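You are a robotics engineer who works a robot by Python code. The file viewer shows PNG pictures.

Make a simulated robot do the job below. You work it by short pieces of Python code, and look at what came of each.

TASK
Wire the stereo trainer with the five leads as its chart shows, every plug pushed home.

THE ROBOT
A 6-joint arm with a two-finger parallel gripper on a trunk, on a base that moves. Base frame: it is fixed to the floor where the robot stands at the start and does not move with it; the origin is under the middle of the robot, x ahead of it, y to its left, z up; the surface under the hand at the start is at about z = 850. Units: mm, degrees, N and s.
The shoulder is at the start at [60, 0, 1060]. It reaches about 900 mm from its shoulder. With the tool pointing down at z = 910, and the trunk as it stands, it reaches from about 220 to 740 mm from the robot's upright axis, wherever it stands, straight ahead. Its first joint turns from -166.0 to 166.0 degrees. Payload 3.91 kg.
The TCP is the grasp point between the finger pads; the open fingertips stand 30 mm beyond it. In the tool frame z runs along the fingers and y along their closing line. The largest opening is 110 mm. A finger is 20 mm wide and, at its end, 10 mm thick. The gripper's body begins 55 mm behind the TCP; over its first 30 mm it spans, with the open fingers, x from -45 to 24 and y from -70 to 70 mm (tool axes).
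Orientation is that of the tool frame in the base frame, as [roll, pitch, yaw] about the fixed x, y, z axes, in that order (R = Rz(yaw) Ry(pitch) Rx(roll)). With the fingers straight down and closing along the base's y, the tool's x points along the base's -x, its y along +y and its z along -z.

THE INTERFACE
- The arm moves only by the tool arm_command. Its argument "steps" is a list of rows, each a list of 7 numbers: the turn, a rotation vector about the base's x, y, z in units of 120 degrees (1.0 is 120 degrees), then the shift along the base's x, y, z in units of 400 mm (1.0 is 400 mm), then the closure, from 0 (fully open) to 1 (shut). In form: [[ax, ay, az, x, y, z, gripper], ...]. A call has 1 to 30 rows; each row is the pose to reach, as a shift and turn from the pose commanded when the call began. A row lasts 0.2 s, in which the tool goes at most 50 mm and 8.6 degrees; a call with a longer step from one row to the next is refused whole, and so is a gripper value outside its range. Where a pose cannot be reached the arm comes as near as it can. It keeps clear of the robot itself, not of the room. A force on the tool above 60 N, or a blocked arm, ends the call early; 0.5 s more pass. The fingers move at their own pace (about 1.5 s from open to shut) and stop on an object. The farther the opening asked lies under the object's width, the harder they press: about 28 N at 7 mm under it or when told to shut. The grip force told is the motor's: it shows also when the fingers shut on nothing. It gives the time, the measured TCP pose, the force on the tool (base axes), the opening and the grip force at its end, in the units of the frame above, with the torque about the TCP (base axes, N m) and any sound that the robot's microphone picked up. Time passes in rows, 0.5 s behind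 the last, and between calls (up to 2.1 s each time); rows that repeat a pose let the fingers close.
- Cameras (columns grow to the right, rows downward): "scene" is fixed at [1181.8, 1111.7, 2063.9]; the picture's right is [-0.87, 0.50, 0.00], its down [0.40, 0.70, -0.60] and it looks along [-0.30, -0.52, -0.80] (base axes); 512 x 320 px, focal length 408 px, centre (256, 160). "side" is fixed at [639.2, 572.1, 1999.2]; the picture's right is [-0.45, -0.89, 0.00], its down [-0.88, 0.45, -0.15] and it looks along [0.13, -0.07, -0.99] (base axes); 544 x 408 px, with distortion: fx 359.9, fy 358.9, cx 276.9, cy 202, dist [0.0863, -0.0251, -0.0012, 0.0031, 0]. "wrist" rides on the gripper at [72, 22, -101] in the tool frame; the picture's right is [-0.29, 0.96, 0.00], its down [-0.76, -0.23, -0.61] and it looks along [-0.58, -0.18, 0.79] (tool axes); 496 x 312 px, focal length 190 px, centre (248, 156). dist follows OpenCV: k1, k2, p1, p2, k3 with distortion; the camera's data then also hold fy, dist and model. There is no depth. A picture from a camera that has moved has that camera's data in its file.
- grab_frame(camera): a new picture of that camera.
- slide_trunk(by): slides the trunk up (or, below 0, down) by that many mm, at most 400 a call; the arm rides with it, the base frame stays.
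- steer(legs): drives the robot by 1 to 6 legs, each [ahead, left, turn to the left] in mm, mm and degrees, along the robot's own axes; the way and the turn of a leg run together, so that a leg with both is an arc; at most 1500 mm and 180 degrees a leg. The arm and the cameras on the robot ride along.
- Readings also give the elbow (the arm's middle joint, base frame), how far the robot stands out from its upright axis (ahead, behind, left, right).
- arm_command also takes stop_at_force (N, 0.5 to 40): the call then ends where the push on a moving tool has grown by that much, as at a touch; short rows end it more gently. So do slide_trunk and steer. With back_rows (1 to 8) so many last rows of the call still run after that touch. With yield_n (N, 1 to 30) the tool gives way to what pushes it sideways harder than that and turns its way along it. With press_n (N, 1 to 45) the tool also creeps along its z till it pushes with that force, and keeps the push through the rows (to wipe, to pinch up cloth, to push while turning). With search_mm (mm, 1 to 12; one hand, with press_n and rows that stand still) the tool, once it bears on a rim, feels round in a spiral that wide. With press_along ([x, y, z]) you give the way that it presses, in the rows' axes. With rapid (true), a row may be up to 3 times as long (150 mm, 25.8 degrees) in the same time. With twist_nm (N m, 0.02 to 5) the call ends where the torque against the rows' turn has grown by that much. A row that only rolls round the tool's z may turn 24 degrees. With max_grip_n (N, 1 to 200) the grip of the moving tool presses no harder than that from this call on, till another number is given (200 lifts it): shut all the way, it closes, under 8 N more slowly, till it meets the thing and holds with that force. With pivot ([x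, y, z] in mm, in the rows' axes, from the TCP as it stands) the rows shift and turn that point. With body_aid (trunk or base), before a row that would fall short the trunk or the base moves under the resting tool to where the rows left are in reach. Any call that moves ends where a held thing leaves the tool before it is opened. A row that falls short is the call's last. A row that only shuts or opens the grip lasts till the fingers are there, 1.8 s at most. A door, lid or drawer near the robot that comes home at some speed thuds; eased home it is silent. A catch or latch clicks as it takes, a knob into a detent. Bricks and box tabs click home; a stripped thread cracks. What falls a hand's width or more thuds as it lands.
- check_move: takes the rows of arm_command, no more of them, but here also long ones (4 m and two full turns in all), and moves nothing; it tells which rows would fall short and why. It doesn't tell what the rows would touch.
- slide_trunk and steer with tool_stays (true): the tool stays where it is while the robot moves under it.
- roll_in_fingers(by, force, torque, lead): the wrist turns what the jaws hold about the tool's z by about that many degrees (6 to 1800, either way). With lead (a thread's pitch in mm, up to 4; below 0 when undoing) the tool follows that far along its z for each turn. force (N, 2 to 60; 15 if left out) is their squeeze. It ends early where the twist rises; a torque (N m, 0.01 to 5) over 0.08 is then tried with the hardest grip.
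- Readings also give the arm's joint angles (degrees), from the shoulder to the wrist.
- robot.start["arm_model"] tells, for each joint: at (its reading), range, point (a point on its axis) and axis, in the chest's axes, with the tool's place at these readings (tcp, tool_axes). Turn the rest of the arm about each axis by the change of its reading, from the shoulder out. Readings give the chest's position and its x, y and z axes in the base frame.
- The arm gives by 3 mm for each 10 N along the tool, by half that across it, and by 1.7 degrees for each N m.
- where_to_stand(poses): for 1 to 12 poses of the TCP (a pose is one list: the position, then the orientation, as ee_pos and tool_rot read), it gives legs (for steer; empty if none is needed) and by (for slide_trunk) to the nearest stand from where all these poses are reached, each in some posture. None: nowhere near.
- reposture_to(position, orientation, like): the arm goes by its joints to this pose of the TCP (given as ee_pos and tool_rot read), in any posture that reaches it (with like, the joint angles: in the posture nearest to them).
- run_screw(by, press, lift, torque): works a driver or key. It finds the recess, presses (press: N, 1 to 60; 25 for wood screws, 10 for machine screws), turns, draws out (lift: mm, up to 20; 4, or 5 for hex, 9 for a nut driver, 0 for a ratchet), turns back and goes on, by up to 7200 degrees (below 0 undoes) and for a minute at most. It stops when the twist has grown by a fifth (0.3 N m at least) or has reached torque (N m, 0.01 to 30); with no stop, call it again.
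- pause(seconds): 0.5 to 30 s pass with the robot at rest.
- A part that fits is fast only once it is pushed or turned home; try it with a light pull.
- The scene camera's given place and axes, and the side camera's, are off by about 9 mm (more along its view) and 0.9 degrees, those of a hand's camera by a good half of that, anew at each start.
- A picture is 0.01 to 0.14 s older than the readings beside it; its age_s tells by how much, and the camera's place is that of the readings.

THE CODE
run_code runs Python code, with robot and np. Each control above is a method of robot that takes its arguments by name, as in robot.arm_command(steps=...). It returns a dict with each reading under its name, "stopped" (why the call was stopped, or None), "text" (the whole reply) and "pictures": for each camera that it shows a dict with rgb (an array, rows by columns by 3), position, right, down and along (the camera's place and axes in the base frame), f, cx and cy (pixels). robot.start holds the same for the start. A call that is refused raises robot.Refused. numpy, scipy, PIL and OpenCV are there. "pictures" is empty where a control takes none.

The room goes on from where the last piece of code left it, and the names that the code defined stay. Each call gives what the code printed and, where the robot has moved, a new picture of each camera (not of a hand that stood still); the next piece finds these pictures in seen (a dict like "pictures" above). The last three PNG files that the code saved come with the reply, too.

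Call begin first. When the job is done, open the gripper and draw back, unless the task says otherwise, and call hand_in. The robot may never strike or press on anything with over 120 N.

Request:
begin()

```text
The code runs in /workdir/runs/start0.
time_s: 0.0
ee_pos: [387.6, 88.9, 1135.5]
tool_rot: [-180.0, 0.0, -179.9]
force: [-0.1, 0.3, 0.0]
torque: [0.02, 0.0, 0.02]
finger_gap: 109.9
finger_force: 0.1
joint angles: [-15.0, 6.7, 0.0, 92.6, 0.0, 80.7, 15.0]
elbow: [70.2, 3.2, 1425.4]
trunk travel left (down, up): [-500.0, 90.0]
robot x, y, heading: [2.3, 2.4, -0.1]
stands out: [435.0, 296.0, 296.0, 296.0]
chest position: [0.7, 1.0, 1059.3]
chest axes: [[1.0, 0.0, -0.0003], [0.0, 1.0, -0.0006], [0.0003, 0.0006, 1.0]]
at 0 s; pictures: scene, wrist, side
```

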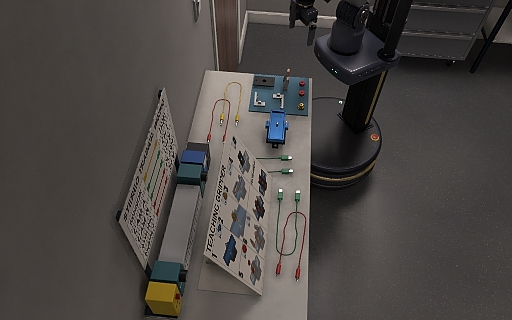

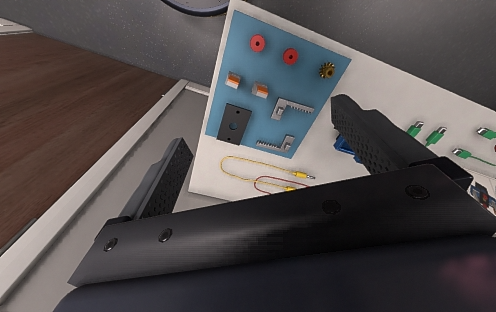

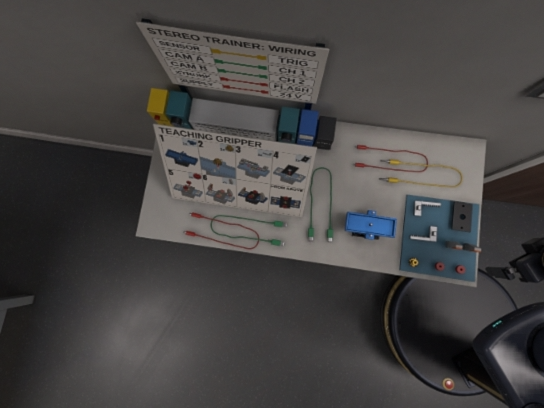

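```python
import numpy as np, cv2, json
from PIL import Image
print(robot.start.keys())
for k,v in robot.start.items():
    if k not in('pictures','text'): print(k,v)
for k,p in robot.start['pictures'].items():
    print(k,{a:b for a,b in p.items() if a!='rgb'})
def save(p,name,box=None,s=3):
    im=Image.fromarray(p['rgb'] if isinstance(p,dict) else p)
    if box: im=im.crop(box)
    im=im.resize((int(im.width*s),int(im.height*s)),Image.LANCZOS)
    im.save(name)
P=robot.start['pictures']
save(P['side'],'a.png',(120,10,500,300),4)
save(P['scene'],'b.png',(100,50,340,320),4)
```

```text
dict_keys(['stopped', 'text', 'time_s', 'ee_pos', 'tool_rot', 'force', 'torque', 'finger_gap', 'finger_force', 'joint angles', 'elbow', 'trunk travel left (down, up)', 'robot x, y, heading', 'stands out', 'chest position', 'chest axes', 'pictures', 'arm_model'])
stopped None
time_s 0.0
ee_pos [387.6, 88.9, 1135.5]
tool_rot [-180.0, 0.0, -179.9]
force [-0.1, 0.3, 0.0]
torque [0.02, 0.0, 0.02]
finger_gap 109.9
finger_force 0.1
joint angles [-15.0, 6.7, 0.0, 92.6, 0.0, 80.7, 15.0]
elbow [70.2, 3.2, 1425.4]
trunk travel left (down, up) [-500.0, 90.0]
robot x, y, heading [2.3, 2.4, -0.1]
stands out [435.0, 296.0, 296.0, 296.0]
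chest position [0.7, 1.0, 1059.3]
chest axes [[1.0, 0.0, -0.0003], [0.0, 1.0, -0.0006], [0.0003, 0.0006, 1.0]]
arm_model {'at': [-14.99, 6.67, 0.0, 92.6, 0.0, 80.73, 14.98], 'range': [[-164.0, 164.0], [-84.0, 118.0], [0.0, 0.0], [2.0, 152.0], [-164.0, 164.0], [-115.0, 115.0], [-172.0, 172.0]], 'point': [[59.8, -0.5, -165.5], [59.7, -0.6, 0.2], [71.9, 2.6, 108.6], [71.7, 2.4, 365.2], [169.5, 28.6, 318.3], [387.4, 86.9, 281.6], [387.4, 87.0, 211.6]], 'axis': [[0.0003, 0.0006, -1.0], [-0.2586, 0.966, 0.0005], [0.0, 0.0, 0.0], [-0.2586, 0.966, 0.0005], [0.9534, 0.2553, -0.1607], [-0.2586, 0.966, 0.0005], [0.0003, 0.0006, -1.0]], 'slides': [False, False, False, False, False, False, False], 'tcp': [387.4, 87.1, 76.6], 'tool_axes': [[-1.0, -0.0001, -0.0003], [-0.0001, 1.0, 0.0006], [0.0003, 0.0006, -1.0]]}
scene {'position': array([1181.8, 1111.7, 2063.9]), 'right': array([-0.8666,  0.4989,  0.    ]), 'down': array([ 0.4008,  0.6962, -0.5956]), 'along': array([-0.2972, -0.5161, -0.8033]), 'f': 407.7, 'cx': 256.0, 'cy': 160.0, 'age_s': 0.113}
wrist {'position': array([ 316.2,  109.9, 1238.2]), 'right': array([2.902e-01, 9.570e-01, 7.000e-04]), 'down': array([ 0.76  , -0.2309,  0.6075]), 'along': array([ 0.5815, -0.1757, -0.7943]), 'f': 189.5, 'cx': 248.0, 'cy': 156.0, 'age_s': 0.109}
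side {'position': array([ 639.2,  572.1, 1999.2]), 'right': array([-0.4521, -0.892 ,  0.    ]), 'down': array([-0.8818,  0.447 , -0.1507]), 'along': array([ 0.1344, -0.0681, -0.9886]), 'f': 359.9, 'cx': 276.9, 'cy': 202.0, 'fy': 358.9, 'dist': array([ 0.0863, -0.0251, -0.0012,  0.0031,  0.    ]), 'model': 'radial', 'age_s': 0.106}
at 0 s; pictures: a.png, b.png
```

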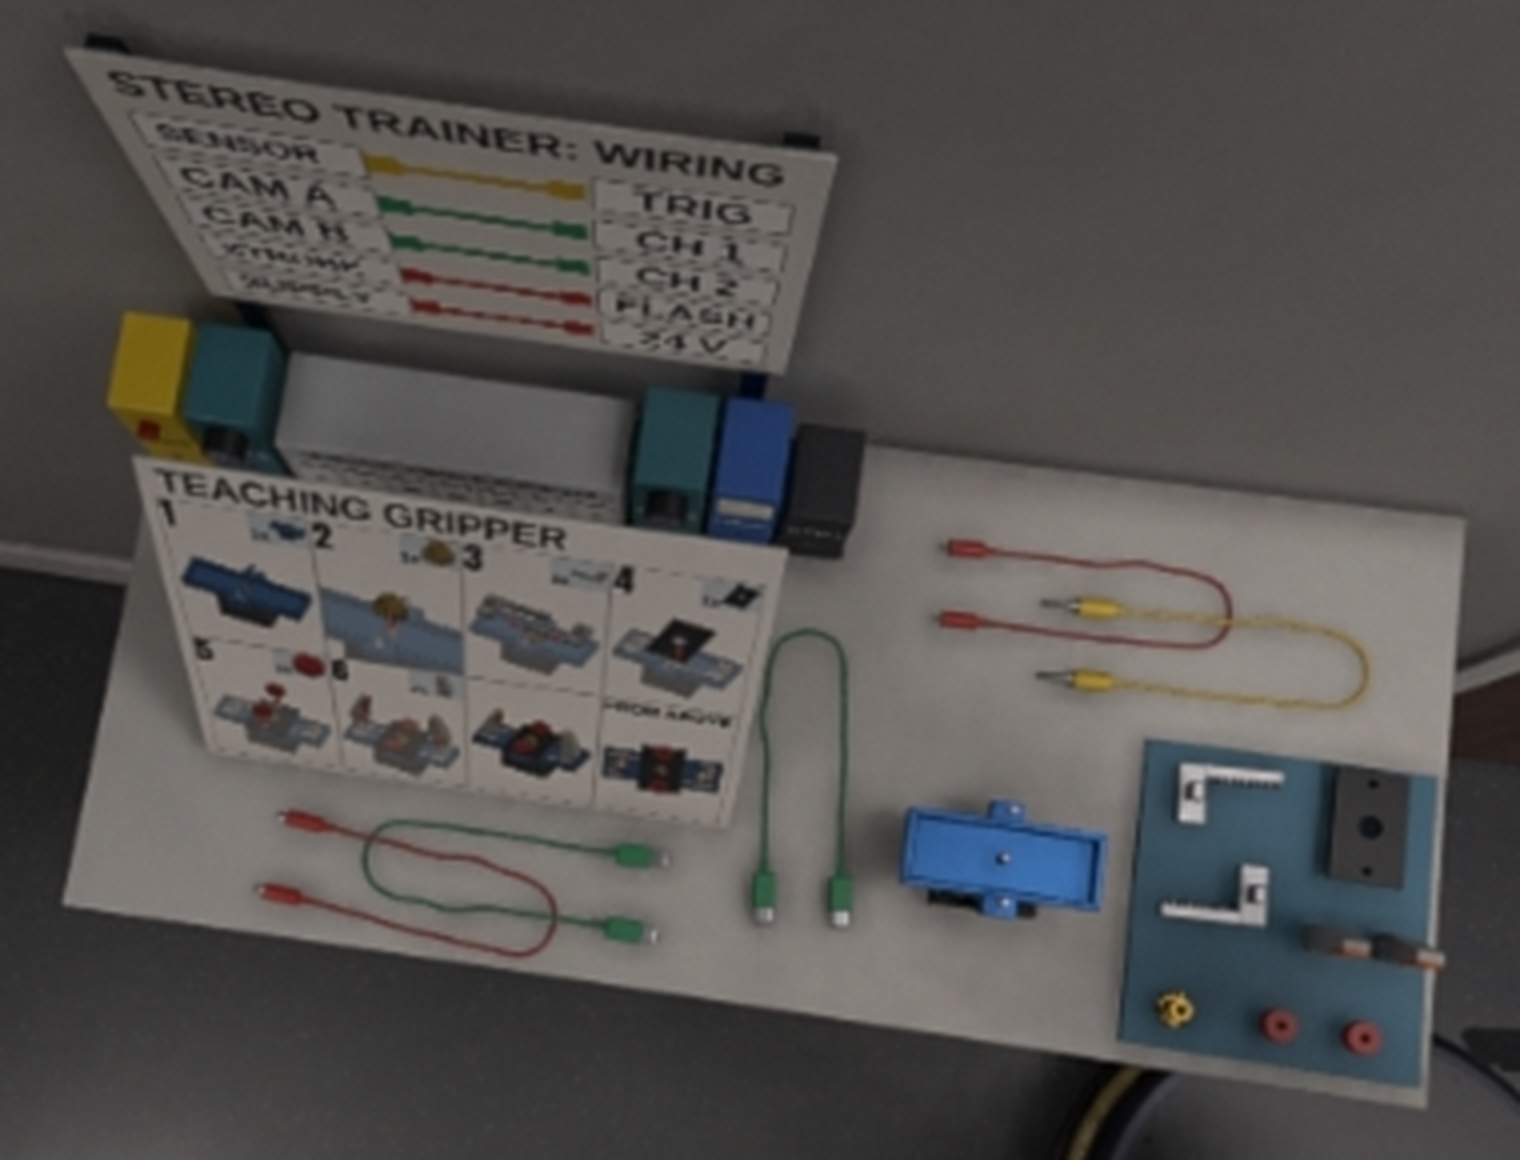

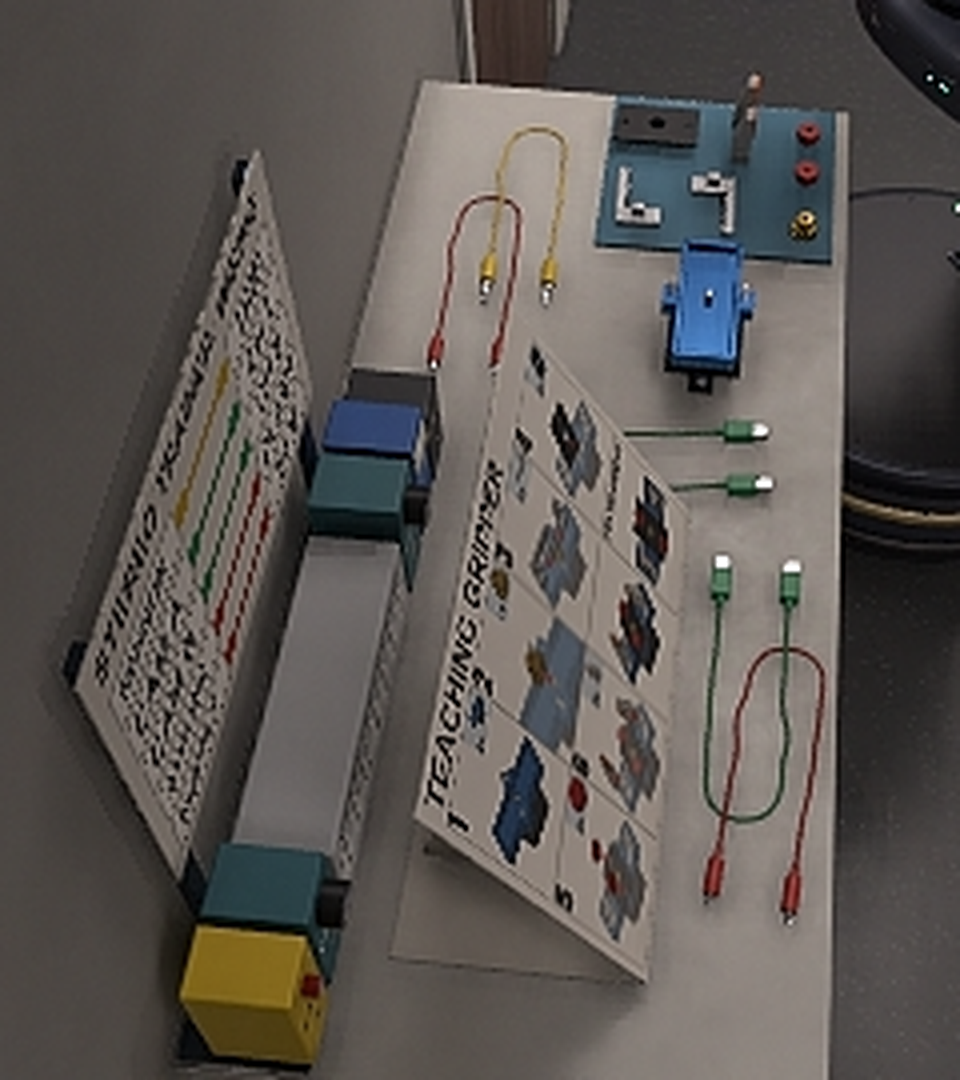

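```python
from scipy.spatial.transform import Rotation as Rot
np.set_printoptions(precision=1,suppress=True,linewidth=150)
def ray(p,u,v):
    fx=p['f']; fy=p.get('fy',fx)
    if 'dist' in p and p['dist'] is not None:
        K=np.array([[fx,0,p['cx']],[0,fy,p['cy']],[0,0,1.]])
        x,y=cv2.undistortPoints(np.array([[[u,v]]],float),K,np.array(p['dist'],float))[0,0]
    else:
        x=(u-p['cx'])/fx; y=(v-p['cy'])/fy
    d=np.array(p['along'])+x*np.array(p['right'])+y*np.array(p['down'])
    return np.array(p['position'],float),d/np.linalg.norm(d)
def onz(p,u,v,z=850):
    o,d=ray(p,u,v); return o+d*(z-o[2])/d[2]
def proj(p,X):
    d=np.array(X,float)-p['position']
    x=d@p['right']/(d@p['along']); y=d@p['down']/(d@p['along'])
    if 'dist' in p and p['dist'] is not None:
        k1,k2,p1,p2,k3=p['dist']; r2=x*x+y*y; g=1+k1*r2+k2*r2**2+k3*r2**3
        x,y=x*g+2*p1*x*y+p2*(r2+2*x*x), y*g+p1*(r2+2*y*y)+2*p2*x*y
    return np.array([p['cx']+p['f']*x,p['cy']+p.get('fy',p['f'])*y])
def tri(obs):
    A=np.zeros((3,3));b=np.zeros(3);rs=[]
    for p,u,v in obs:
        o,d=ray(p,u,v);M=np.eye(3)-np.outer(d,d);A+=M;b+=M@o;rs.append((o,M))
    X=np.linalg.solve(A,b)
    return X,[round(float(np.linalg.norm(M@(X-o))),1) for o,M in rs]
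sd=lambda x,y:(P['side'],120+x/4,10+y/4)
sc=lambda x,y:(P['scene'],100+x/4,50+y/4)
for n,a in dict(FL=(65,905),FR=(1425,1105),BR=(1465,520),Bmid=(865,445),cardFL=(207,752),cardFR=(727,826)).items():
    print(n,onz(*sd(*a)))
for n,(a,b) in dict(FR=((1425,1105),(848,113)),BR=((1465,520),(422,82)),cardFL=((207,752),(647,983)),cardFR=((727,826),(688,512)),cardTL=((135,457),(415,820)),cardTR=((787,550),(524,312)),
   chartTL=((67,48),(76,686)),chartTR=((836,156),(258,150)),yTFL=((110,405),(293,1010)),yTBL=((126,314),(181,992)),yTBR=((193,318),(197,927)),blueTBR=((795,405),(335,401)),
   g1=((635,855),(721,587)),g2=((625,930),(790,590)),g3=((763,888),(742,485)),g4=((840,891),(739,431)),r1=((305,822),(714,875)),r2=((283,895),(792,892)),r3=((967,549),(435,350)),y1=((1097,607),(488,268)),y2=((1093,682),(549,270))).items():
    print(n,*tri([sd(*a),sc(*b)]))
```

```text
FL [898.2 938.4 850. ]
FR [291.1  72.1 850. ]
BR [ 671.6 -197.7  850. ]
Bmid [948.8 194.8 850. ]
cardFL [960.1 789.2 850. ]
cardFR [717.3 443.2 850. ]
FR [291.2  65.2 841.2] [4.2, 4.2]
BR [ 675.4 -207.2  844. ] [5.8, 5.8]
cardFL [964.1 782.8 855.8] [7.7, 7.7]
cardFR [721.5 439.3 857.3] [6.6, 6.6]
cardTL [1084.3  695.9 1115.3] [6.2, 6.2]
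cardTR [ 837.6  359.1 1117.8] [0.7, 0.7]
chartTL [1225.3  609.5 1278.8] [6.9, 6.9]
chartTR [ 984.3  271.9 1280.1] [4.4, 4.4]
yTFL [1197.4  715.3  977.9] [6.6, 6.6]
yTBL [1254.5  673.   985.5] [9.5, 9.5]
yTBR [1231.7  632.4  979.2] [7.0, 7.0]
blueTBR [968.4 264.8 981.1] [5.6, 5.6]
g1 [734.3 515.2 848.3] [6.1, 6.1]
g2 [684.7 549.2 851.3] [6.5, 6.5]
g3 [664.2 437.4 856.6] [5.7, 5.7]
g4 [634.5 384.7 857.3] [5.3, 5.3]
r1 [877.5 737.1 856.2] [7.8, 7.8]
r2 [832.5 777.4 854.4] [7.4, 7.4]
r3 [835.6 160.3 858.7] [6.9, 6.9]
y1 [744.7  93.4 862. ] [6.3, 6.3]
y2 [692.8 126.  861.6] [6.9, 6.9]
at 0 s; pictures: none, as the robot has not moved
```

```python
import time
TH=np.radians(-35.0)
O=np.array([291.,70.,0])
RT=Rot.from_euler('z',TH).as_matrix()
def T2B(p): return O+RT@np.array(p,float)
def B2T(p): return RT.T@(np.array(p,float)-O)
print(B2T(onz(*sc(392,957))),B2T(onz(*sc(647,983))))
r=robot.steer(legs=[[-170,120,0],[0,0,-35]])
print(r['text'])
```

```text
[342.4 964.2 850. ] [150.2 966.7 850. ]
time_s: 3.2
ee_pos: [203.2, -32.0, 1134.8]
tool_rot: [180.0, 0.0, 144.9]
force: [1.0, -0.3, -0.7]
torque: [0.01, 0.03, -0.01]
finger_gap: 109.9
finger_force: 0.0
joint angles: [-14.9, 6.7, 0.0, 92.7, 0.0, 80.7, 14.9]
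elbow: [-103.5, 81.7, 1427.2]
trunk travel left (down, up): [-500.0, 90.0]
robot x, y, heading: [-163.3, 116.5, -35.1]
stands out: [435.0, 296.0, 296.0, 296.0]
chest position: [-164.1, 119.3, 1060.1]
chest axes: [[0.8171, -0.5765, -0.0003], [0.5765, 0.8171, -0.0006], [0.0006, 0.0003, 1.0]]
at 3 s; pictures: scene, wrist, side
```

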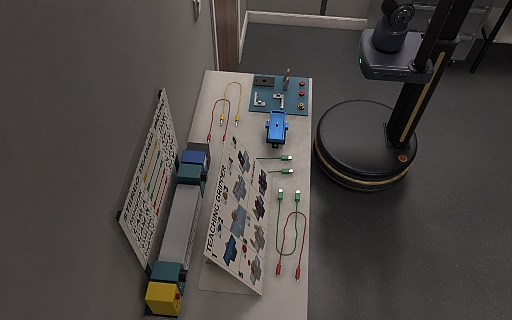

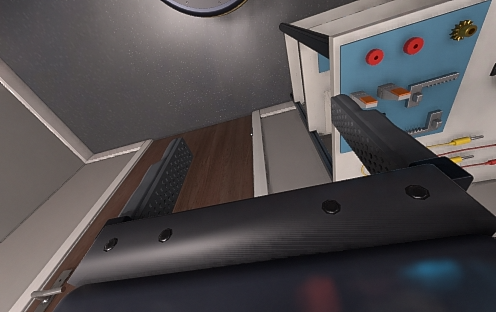

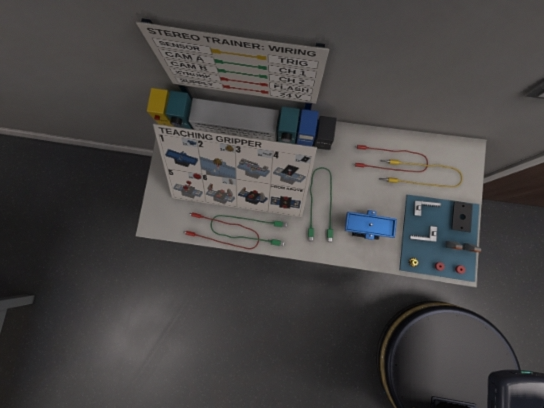

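```python
for z in (0,400,750): print(z,B2T(onz(seen['side'],33,298,z)))
print(B2T([-163,116,0]))
r=robot.steer(legs=[[0,700,0]])
print(r['text'])
print(B2T(r['ee_pos']))
```

```text
0 [-388.  1849.2    0. ]
400 [-310.9 1601.4  400. ]
750 [-243.4 1384.7  750. ]
[-398.3 -222.7    0. ]
time_s: 7.1
ee_pos: [606.2, 544.6, 1136.0]
tool_rot: [-179.9, -0.1, 145.2]
force: [-0.6, -0.8, 0.1]
torque: [-0.03, -0.01, 0.01]
finger_gap: 109.9
finger_force: 0.0
joint angles: [-15.0, 6.6, 0.0, 92.7, 0.0, 80.7, 15.0]
elbow: [297.4, 653.2, 1427.1]
trunk travel left (down, up): [-500.0, 90.0]
robot x, y, heading: [236.2, 695.4, -35.0]
stands out: [435.0, 296.0, 296.0, 296.0]
chest position: [237.7, 693.6, 1060.5]
chest axes: [[0.8208, -0.5713, -0.0002], [0.5713, 0.8208, -0.0004], [0.0004, 0.0002, 1.0]]
[ -14.   569.6 1136. ]
at 7 s; pictures: scene, wrist, side
```

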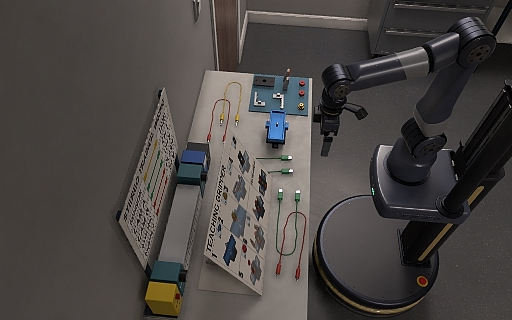

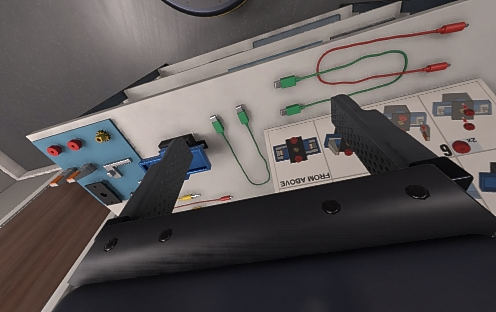

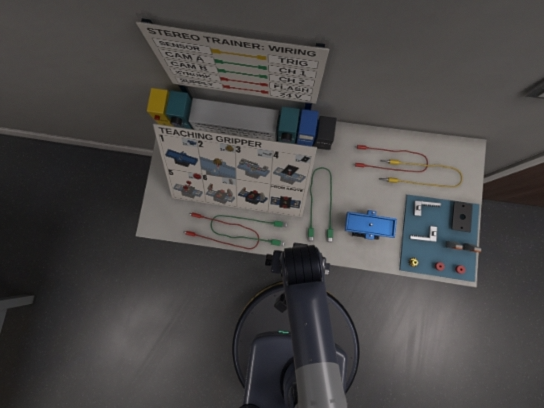

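```python
import pickle
LAST=r
GRIP=0.0
def RB(r): return Rot.from_euler('xyz',r['tool_rot'],degrees=True).as_matrix()
def cur(r=None):
    r=r or LAST
    return B2T(r['ee_pos']),RT.T@RB(r)
CMD=list(cur())
def sync():
    global CMD
    CMD=list(cur())
def ori(yaw=0,tilt=0,roll=0):
    # table frame. tilt: fingers swing from down toward heading 'yaw'; roll about tool z
    R0=np.array([[-1,0,0],[0,1,0],[0,0,-1.]])
    return Rot.from_euler('z',yaw,degrees=True).as_matrix()@Rot.from_euler('y',-tilt,degrees=True).as_matrix()@R0@Rot.from_euler('z',roll,degrees=True).as_matrix()
def mkrow(p,R,g,p0,R0):
    rv=RT@Rot.from_matrix(R@R0.T).as_rotvec(degrees=True)
    return [*(rv/120),*(RT@(np.array(p)-p0)/400),float(g)]
def path(p0,R0,p1,R1,smm,sdeg):
    rv=Rot.from_matrix(R1@R0.T).as_rotvec()
    n=max(1,int(np.ceil(max(np.linalg.norm(p1-p0)/smm,np.degrees(np.linalg.norm(rv))/sdeg))))
    return [(p0+(p1-p0)*i/n,Rot.from_rotvec(rv*i/n).as_matrix()@R0) for i in range(1,n+1)]
def rep(r=None):
    r=r or LAST
    p,R=cur(r)
    print('t',r['time_s'],'p',p,'z',np.round(R[:,2],3).tolist(),'y',np.round(R[:,1],3).tolist(),'F',RT.T@np.array(r['force']),'gap',r['finger_gap'],r['finger_force'],'q',r['joint angles'],'stop',r['stopped'],{k:v for k,v in r.items() if 'sound' in k or 'mean' in k})
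def move(p=None,R=None,g=None,smm=30,sdeg=6,hold=0,quiet=False,**kw):
    global LAST,GRIP,CMD
    p=CMD[0].copy() if p is None else np.array(p,float)
    R=CMD[1].copy() if R is None else R
    if g is not None: GRIP=g
    W=path(CMD[0],CMD[1],p,R,smm,sdeg)+[(p,R)]*hold
    while W:
        c,W=W[:30],W[30:]
        LAST=robot.arm_command(steps=[mkrow(a,b,GRIP,*CMD) for a,b in c],**kw)
        if LAST['stopped']:
            sync(); print('STOPPED',LAST['stopped']); break
        CMD=[c[-1][0],c[-1][1]]
        if np.linalg.norm(cur()[0]-CMD[0])>8: print('OFF',cur()[0]-CMD[0],LAST['text']); sync(); break
    if not quiet: rep()
    return LAST
def check(p,R,p0=None,R0=None):
    W=path(CMD[0],CMD[1],np.array(p,float),R,60,12)[-30:]
    return robot.check_move(steps=[mkrow(a,b,GRIP,*CMD) for a,b in W])['text']
def toT(p):
    q=dict(p); q['position']=B2T(p['position'])
    for k in('right','down','along'): q[k]=RT.T@np.array(p[k])
    return q
def grab(c='wrist'):
    r=robot.grab_frame(camera=c); return toT(r['pictures'][c])
print(check([120,450,1100],ori(55,45)))
save(seen['scene'],'a.png',(280,0,512,200),5)
```

```text
every row is in reach
at 7 s; pictures: scene, wrist, side, a.png
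```

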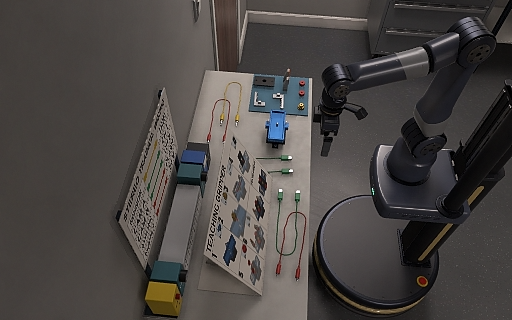

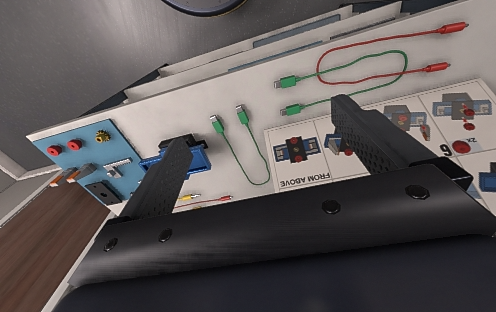

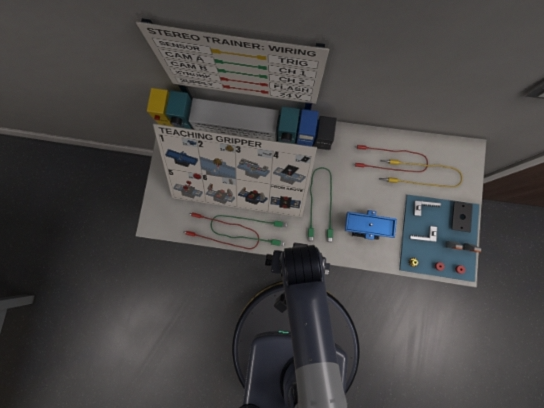

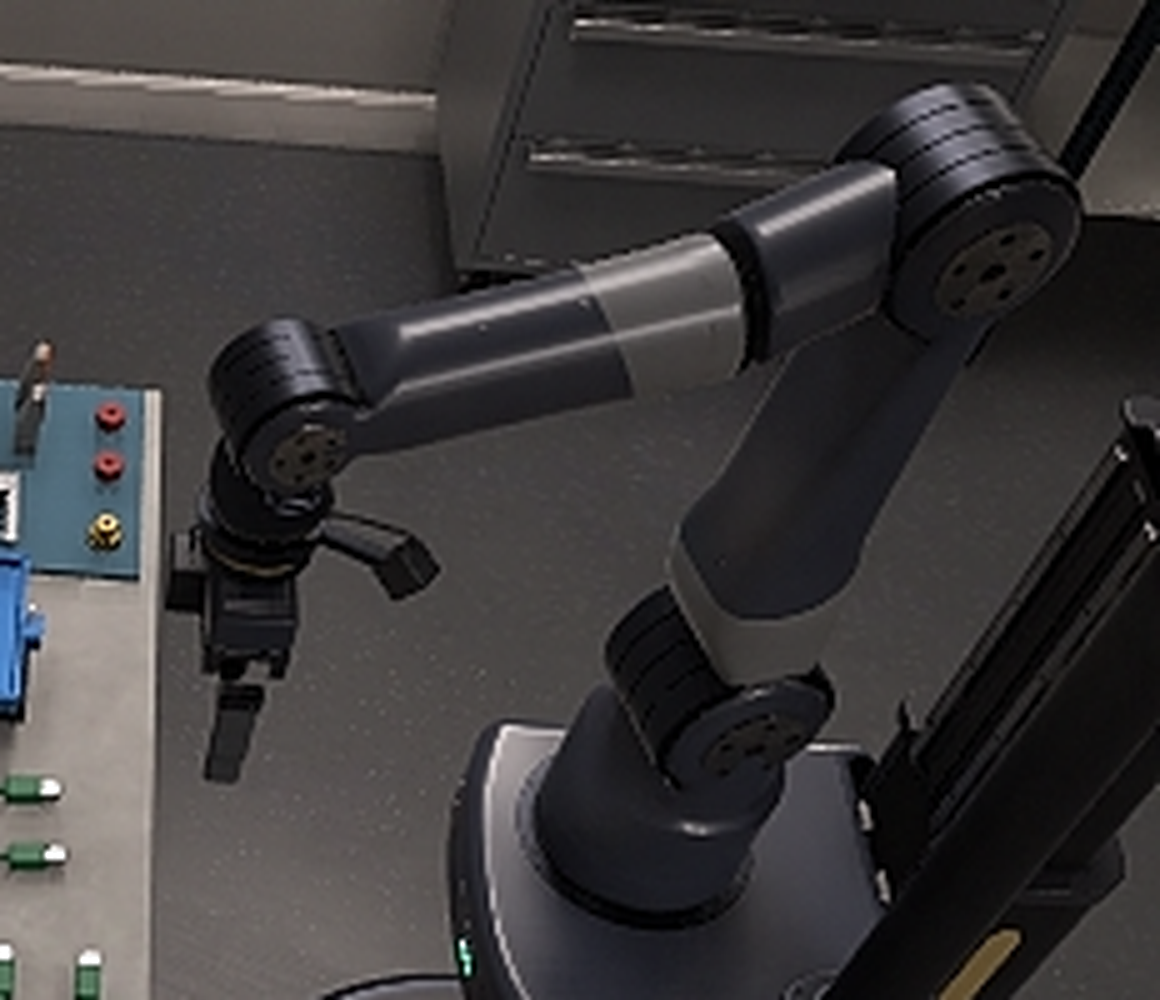

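```python
move([60,420,1120],ori(20,10))
move([230,440,1060],ori(60,45))
W=grab(); 
def show(p,name,s=3,rot=180,box=None,gain=1.0):
    im=Image.fromarray(np.clip(p['rgb'].astype(float)*gain,0,255).astype(np.uint8))
    if box: im=im.crop(box)
    im=im.resize((int(im.width*s),int(im.height*s)),Image.BICUBIC)
    if rot: im=im.rotate(rot,expand=True)
    im.save(name)
show(W,'a.png')
```

```text
t 8.7 p [  60.2  418.6 1118.9] z [0.166, 0.066, -0.984] y [-0.343, 0.939, 0.005] F [-0.  -0.1 -0.7] gap 109.9 0.1 q [11.8, 12.9, 0.0, 89.2, 6.1, 69.3, -33.4] stop None {}
t 11.6 p [ 230.3  438.5 1060. ] z [0.355, 0.615, -0.705] y [-0.866, 0.5, -0.0] F [-0.4  0.6  0.1] gap 109.9 0.1 q [18.9, 41.8, 0.0, 68.7, 48.7, 67.8, -97.6] stop None {}
at 12 s; pictures: scene, wrist, side, a.png
```

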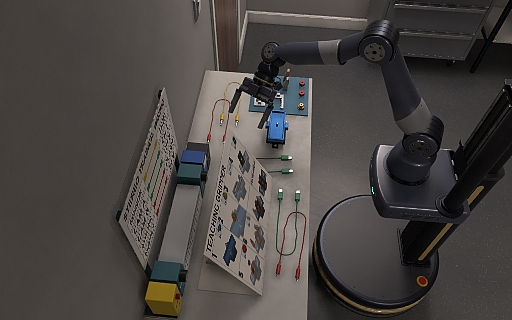

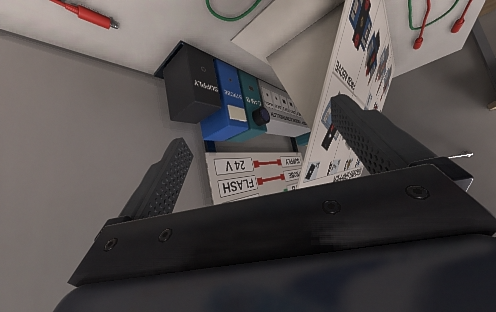

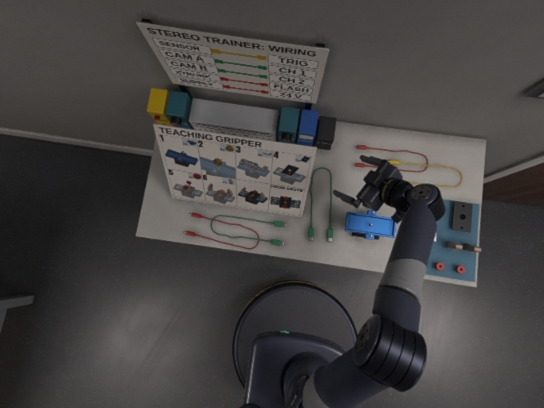

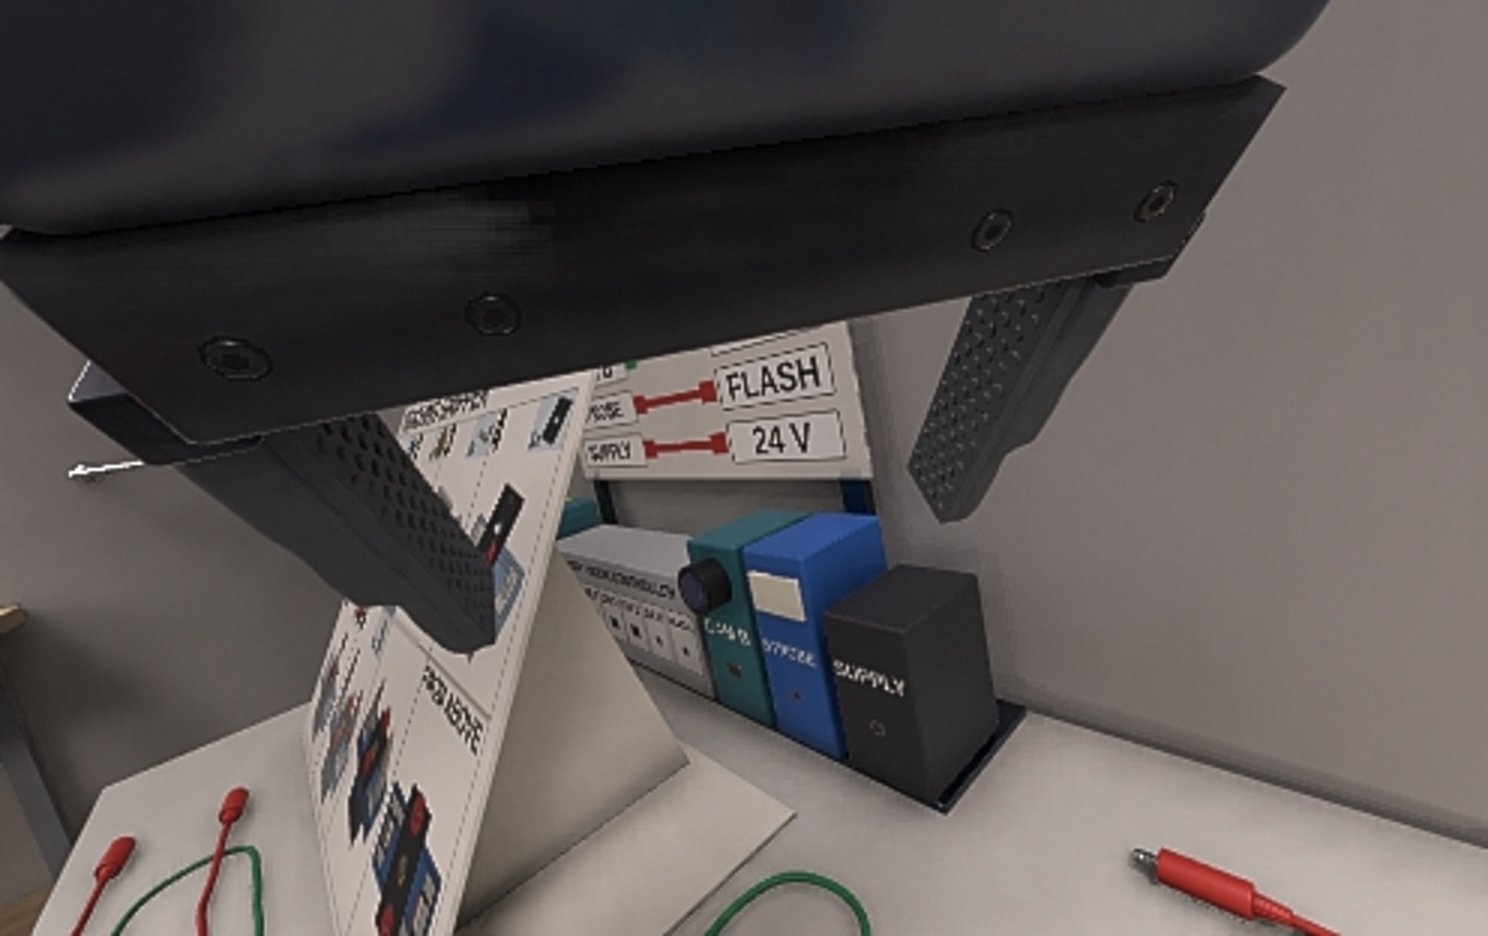

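```python
VIEWS={'w0':W}
move([310,440,1040],ori(85,45))
VIEWS['w1']=grab(); show(VIEWS['w1'],'a.png')
move([320,480,1010],ori(80,45))
VIEWS['w2']=grab(); show(VIEWS['w2'],'b.png')
```

```text
t 13.1 p [ 311.1  439.1 1040.9] z [0.057, 0.708, -0.703] y [-0.997, 0.083, 0.002] F [-0.8  0.8  0.1] gap 109.9 0.1 q [16.4, 69.1, 0.0, 21.2, 44.6, 98.0, -98.3] stop None {}
t 13.8 p [ 319.7  481.2 1009.5] z [0.119, 0.701, -0.703] y [-0.985, 0.173, 0.006] F [-0.3  0.3  0.4] gap 109.9 0.1 q [12.9, 66.7, 0.0, 31.3, 45.3, 86.6, -97.5] stop None {}
at 14 s; pictures: scene, wrist, side, a.png, b.png
```

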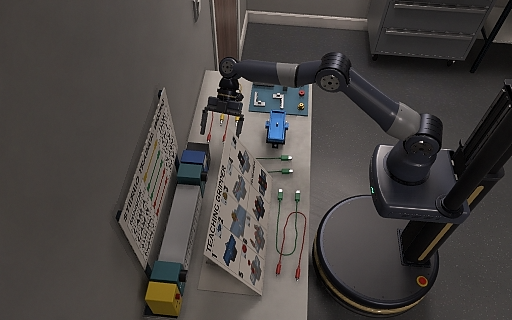

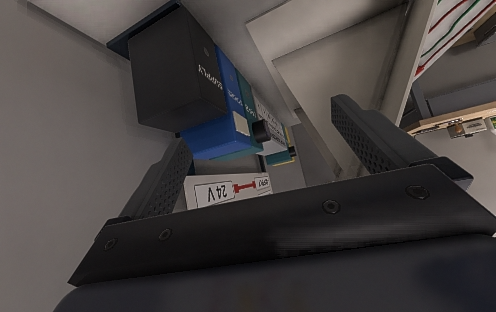

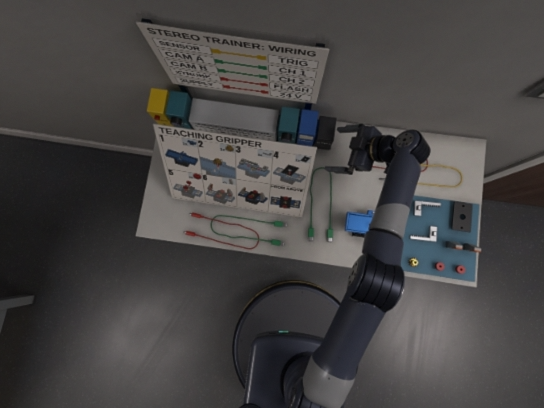

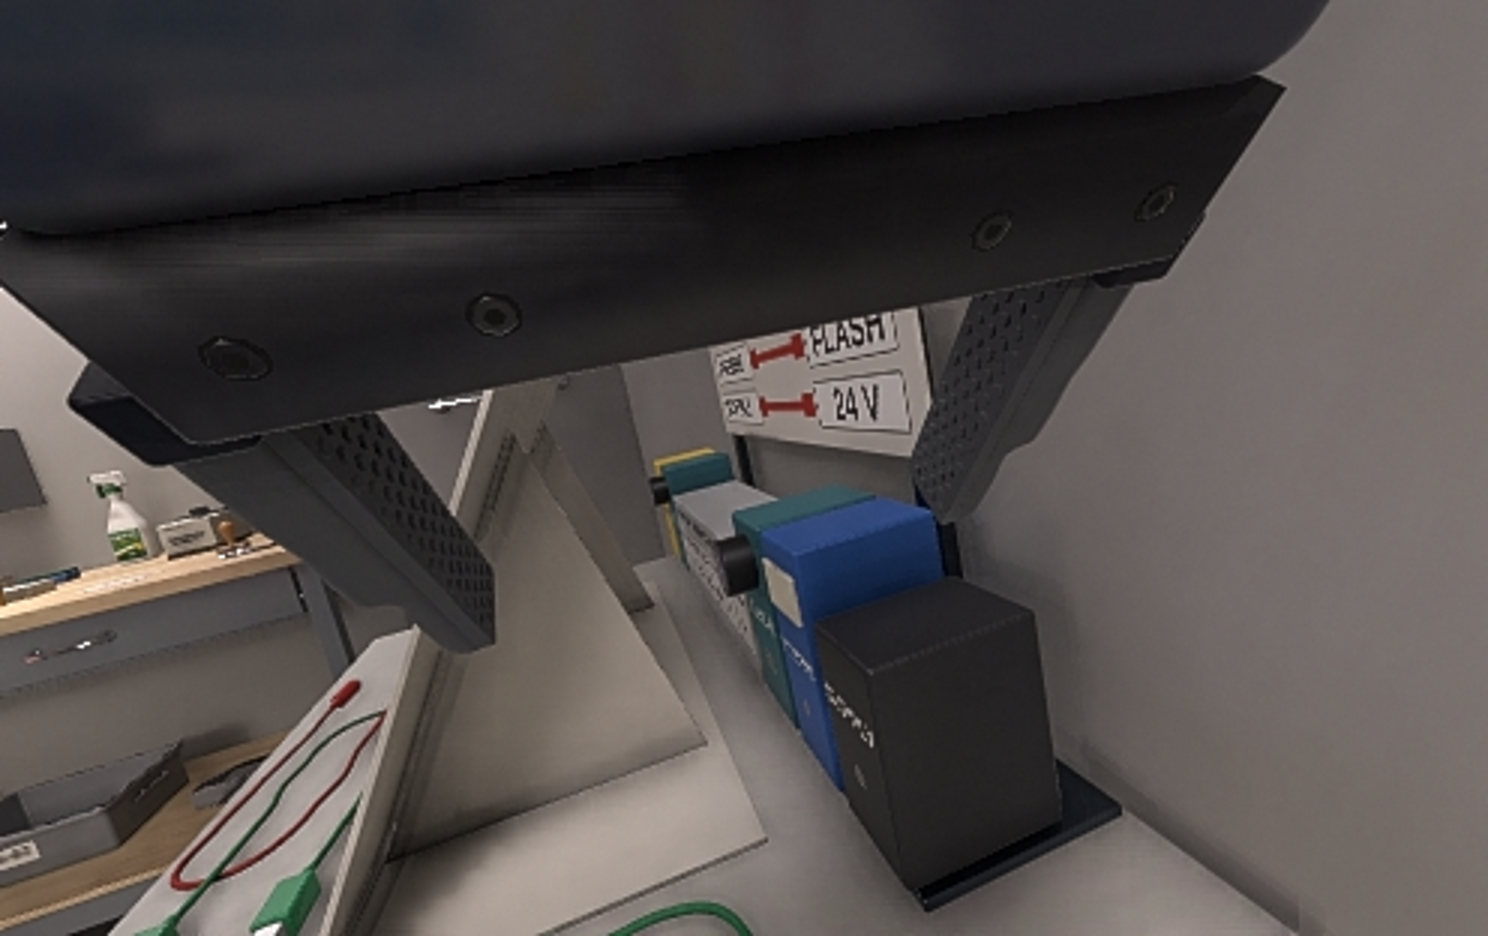

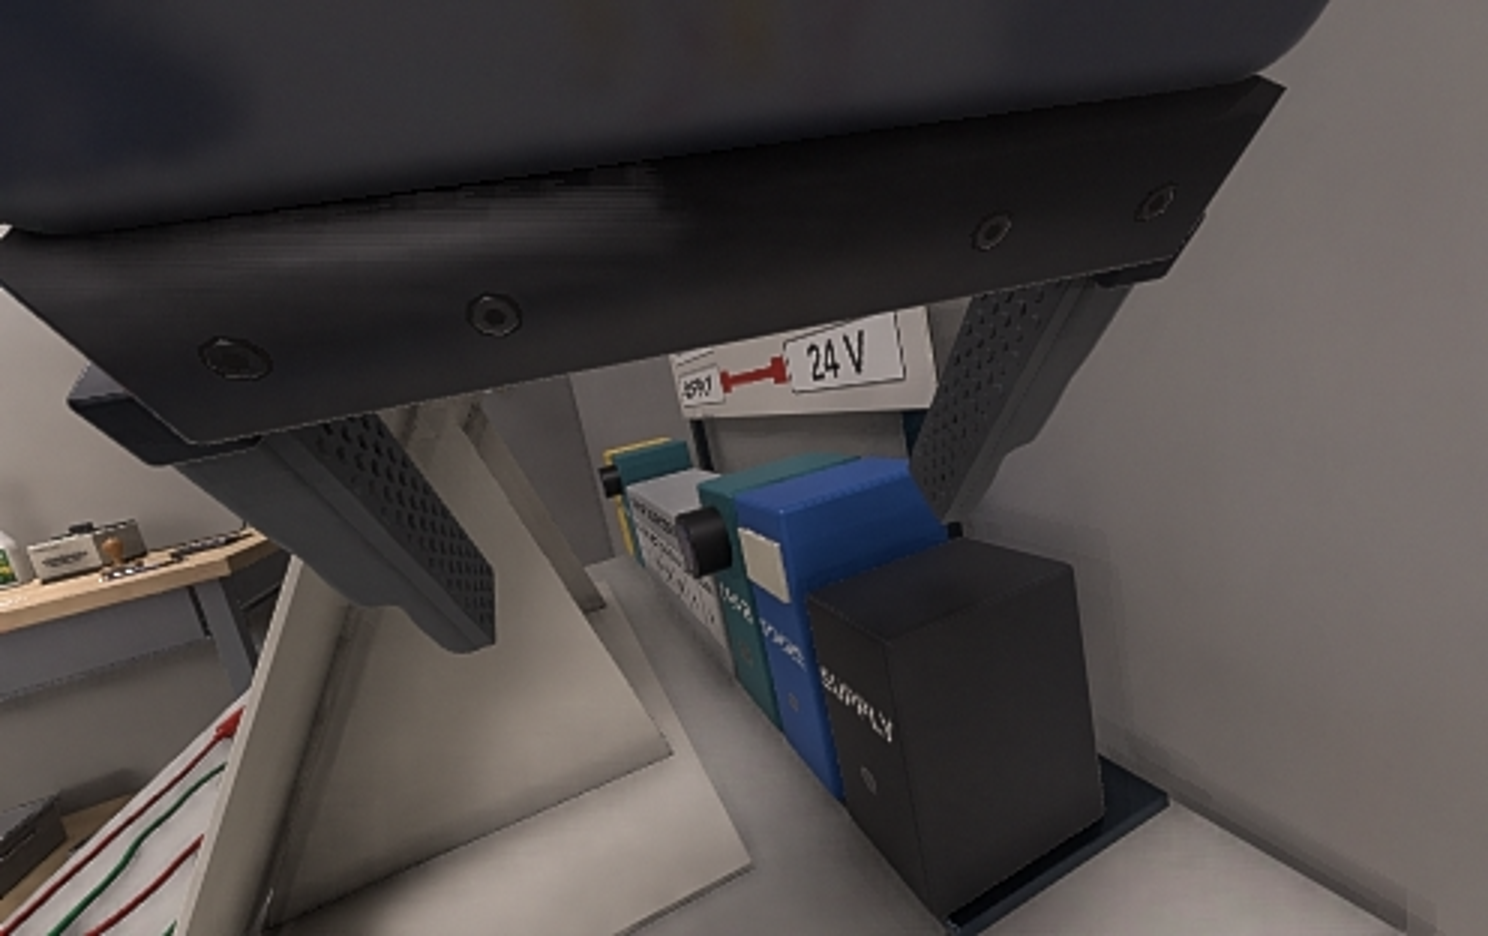

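```python
def px(n,x,y,s=3): return (VIEWS[n],496-x/s,312-y/s)
pts=dict(footBR=[('w0',795,815),('w1',766,840),('w2',750,866)],gus=[('w0',689,763),('w1',706,743),('w2',672,753)],
 gustop=[('w1',529,452),('w2',462,425)],gusF=[('w1',392,860),('w2',272,928)],gus2=[('w1',653,604),('w2',604,606)],
 supTFR=[('w0',905,632),('w1',869,675),('w2',888,641)],supTFL=[('w0',824,611),('w1',817,625),('w2',806,600)],supTBR=[('w0',977,575),('w1',1033,612),('w2',1072,566)],
 supSock=[('w0',878,727),('w1',860,776),('w2',869,780)],strSock=[('w0',797,695),('w1',807,707),('w2',794,702)],camB=[('w0',734,670),('w2',747,656)],
 plFR=[('w0',945,812),('w1',927,910)],plBR=[('w0',1025,707),('w1',1120,805),('w2',1168,795)],blueTFR=[('w0',800,561),('w1',797,557),('w2',781,511)],
 chartBR=[('w0',870,478),('w2',938,408)])
for k,v in pts.items(): print(k,*tri([px(*a) for a in v]))
```

```text
footBR [315.1 554.8 852.9] [0.3, 1.3, 1.6]
gus [306.1 637.9 856. ] [0.5, 2.0, 1.7]
gustop [ 238.7  822.9 1043.5] [2.8, 2.8]
gusF [104.6 699.4 818.7] [1.6, 1.6]
gus2 [ 315.2 1027.4  813. ] [0.9, 0.9]
supTFR [356.5 495.9 950.5] [0.5, 1.4, 1.5]
supTFL [358.1 547.4 949.6] [1.1, 1.3, 2.3]
supTBR [431.2 497.  949.2] [0.5, 1.7, 1.7]
supSock [354.8 521.6 892. ] [0.6, 1.5, 2.0]
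strSock [355.9 580.8 891.6] [0.3, 1.7, 2.0]
camB [360.2 645.6 886.6] [1.8, 1.8]
plFR [359.3 493.4 852.7] [0.3, 0.3]
plBR [457.5 493.1 853.4] [1.1, 1.0, 2.1]
blueTFR [359.7 559.2 978.9] [1.4, 1.3, 1.3]
chartBR [456.9 577.4 998.7] [0.3, 0.3]
at 14 s; pictures: none, as the robot has not moved
```

```python
def onpl(p,u,v,ax,val):
    o,d=ray(p,u,v); return o+d*(val-o[ax])/d[ax]
for a in [('w0',590,372),('w0',602,368),('w0',432,930),('w0',458,930),('w1',484,390),('w1',494,390),('w1',320,930),('w1',345,930)]:
    print(a,onpl(*px(*a),1,555))
move([230,440,1060],ori(60,45))
move([60,480,1080],ori(35,45))
VIEWS['w3']=grab(); show(VIEWS['w3'],'a.png')
move([60,620,1180],ori(15,45))
VIEWS['w4']=grab(); show(VIEWS['w4'],'b.png')
move([120,760,1240],ori(0,55))
VIEWS['w5']=grab(); show(VIEWS['w5'],'c.png')
```

```text
('w0', 590, 372) [ 261.4  555.  1095.8]
('w0', 602, 368) [ 267.1  555.  1096.6]
('w0', 432, 930) [157.  555.  925.4]
('w0', 458, 930) [163.6 555.  919.4]
('w1', 484, 390) [ 248.7  555.  1080.9]
('w1', 494, 390) [ 252.1  555.  1080.2]
('w1', 320, 930) [141.5 555.  896.6]
('w1', 345, 930) [148.9 555.  892.7]
t 15.1 p [ 229.7  439.4 1060.4] z [0.353, 0.616, -0.705] y [-0.865, 0.502, 0.005] F [0.  0.6 0.9] gap 109.9 0.1 q [18.7, 41.9, 0.0, 68.5, 48.6, 67.9, -96.9] stop None {}
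t 16.7 p [  60.3  480.8 1081.5] z [0.583, 0.407, -0.703] y [-0.572, 0.82, -0.0] F [ 0.  1. -1.] gap 109.9 0.0 q [16.8, 8.0, 0.0, 113.2, 56.2, 42.1, -89.6] stop None {}
t 19.0 p [  59.1  620.9 1181.1] z [0.685, 0.185, -0.705] y [-0.26, 0.966, 0.001] F [0.1 0.3 0.1] gap 109.9 0.1 q [-21.2, -2.1, 0.0, 103.7, -8.2, 33.7, 11.3] stop None {}
t 21.4 p [ 120.   757.2 1240. ] z [0.821, -0.002, -0.571] y [0.001, 1.0, -0.002] F [-0.3  0.1  0.4] gap 109.9 0.0 q [-43.2, 15.8, 0.0, 79.2, -47.6, 49.9, 63.6] stop None {}
at 21 s; pictures: scene, wrist, side, a.png, b.png, c.png
```

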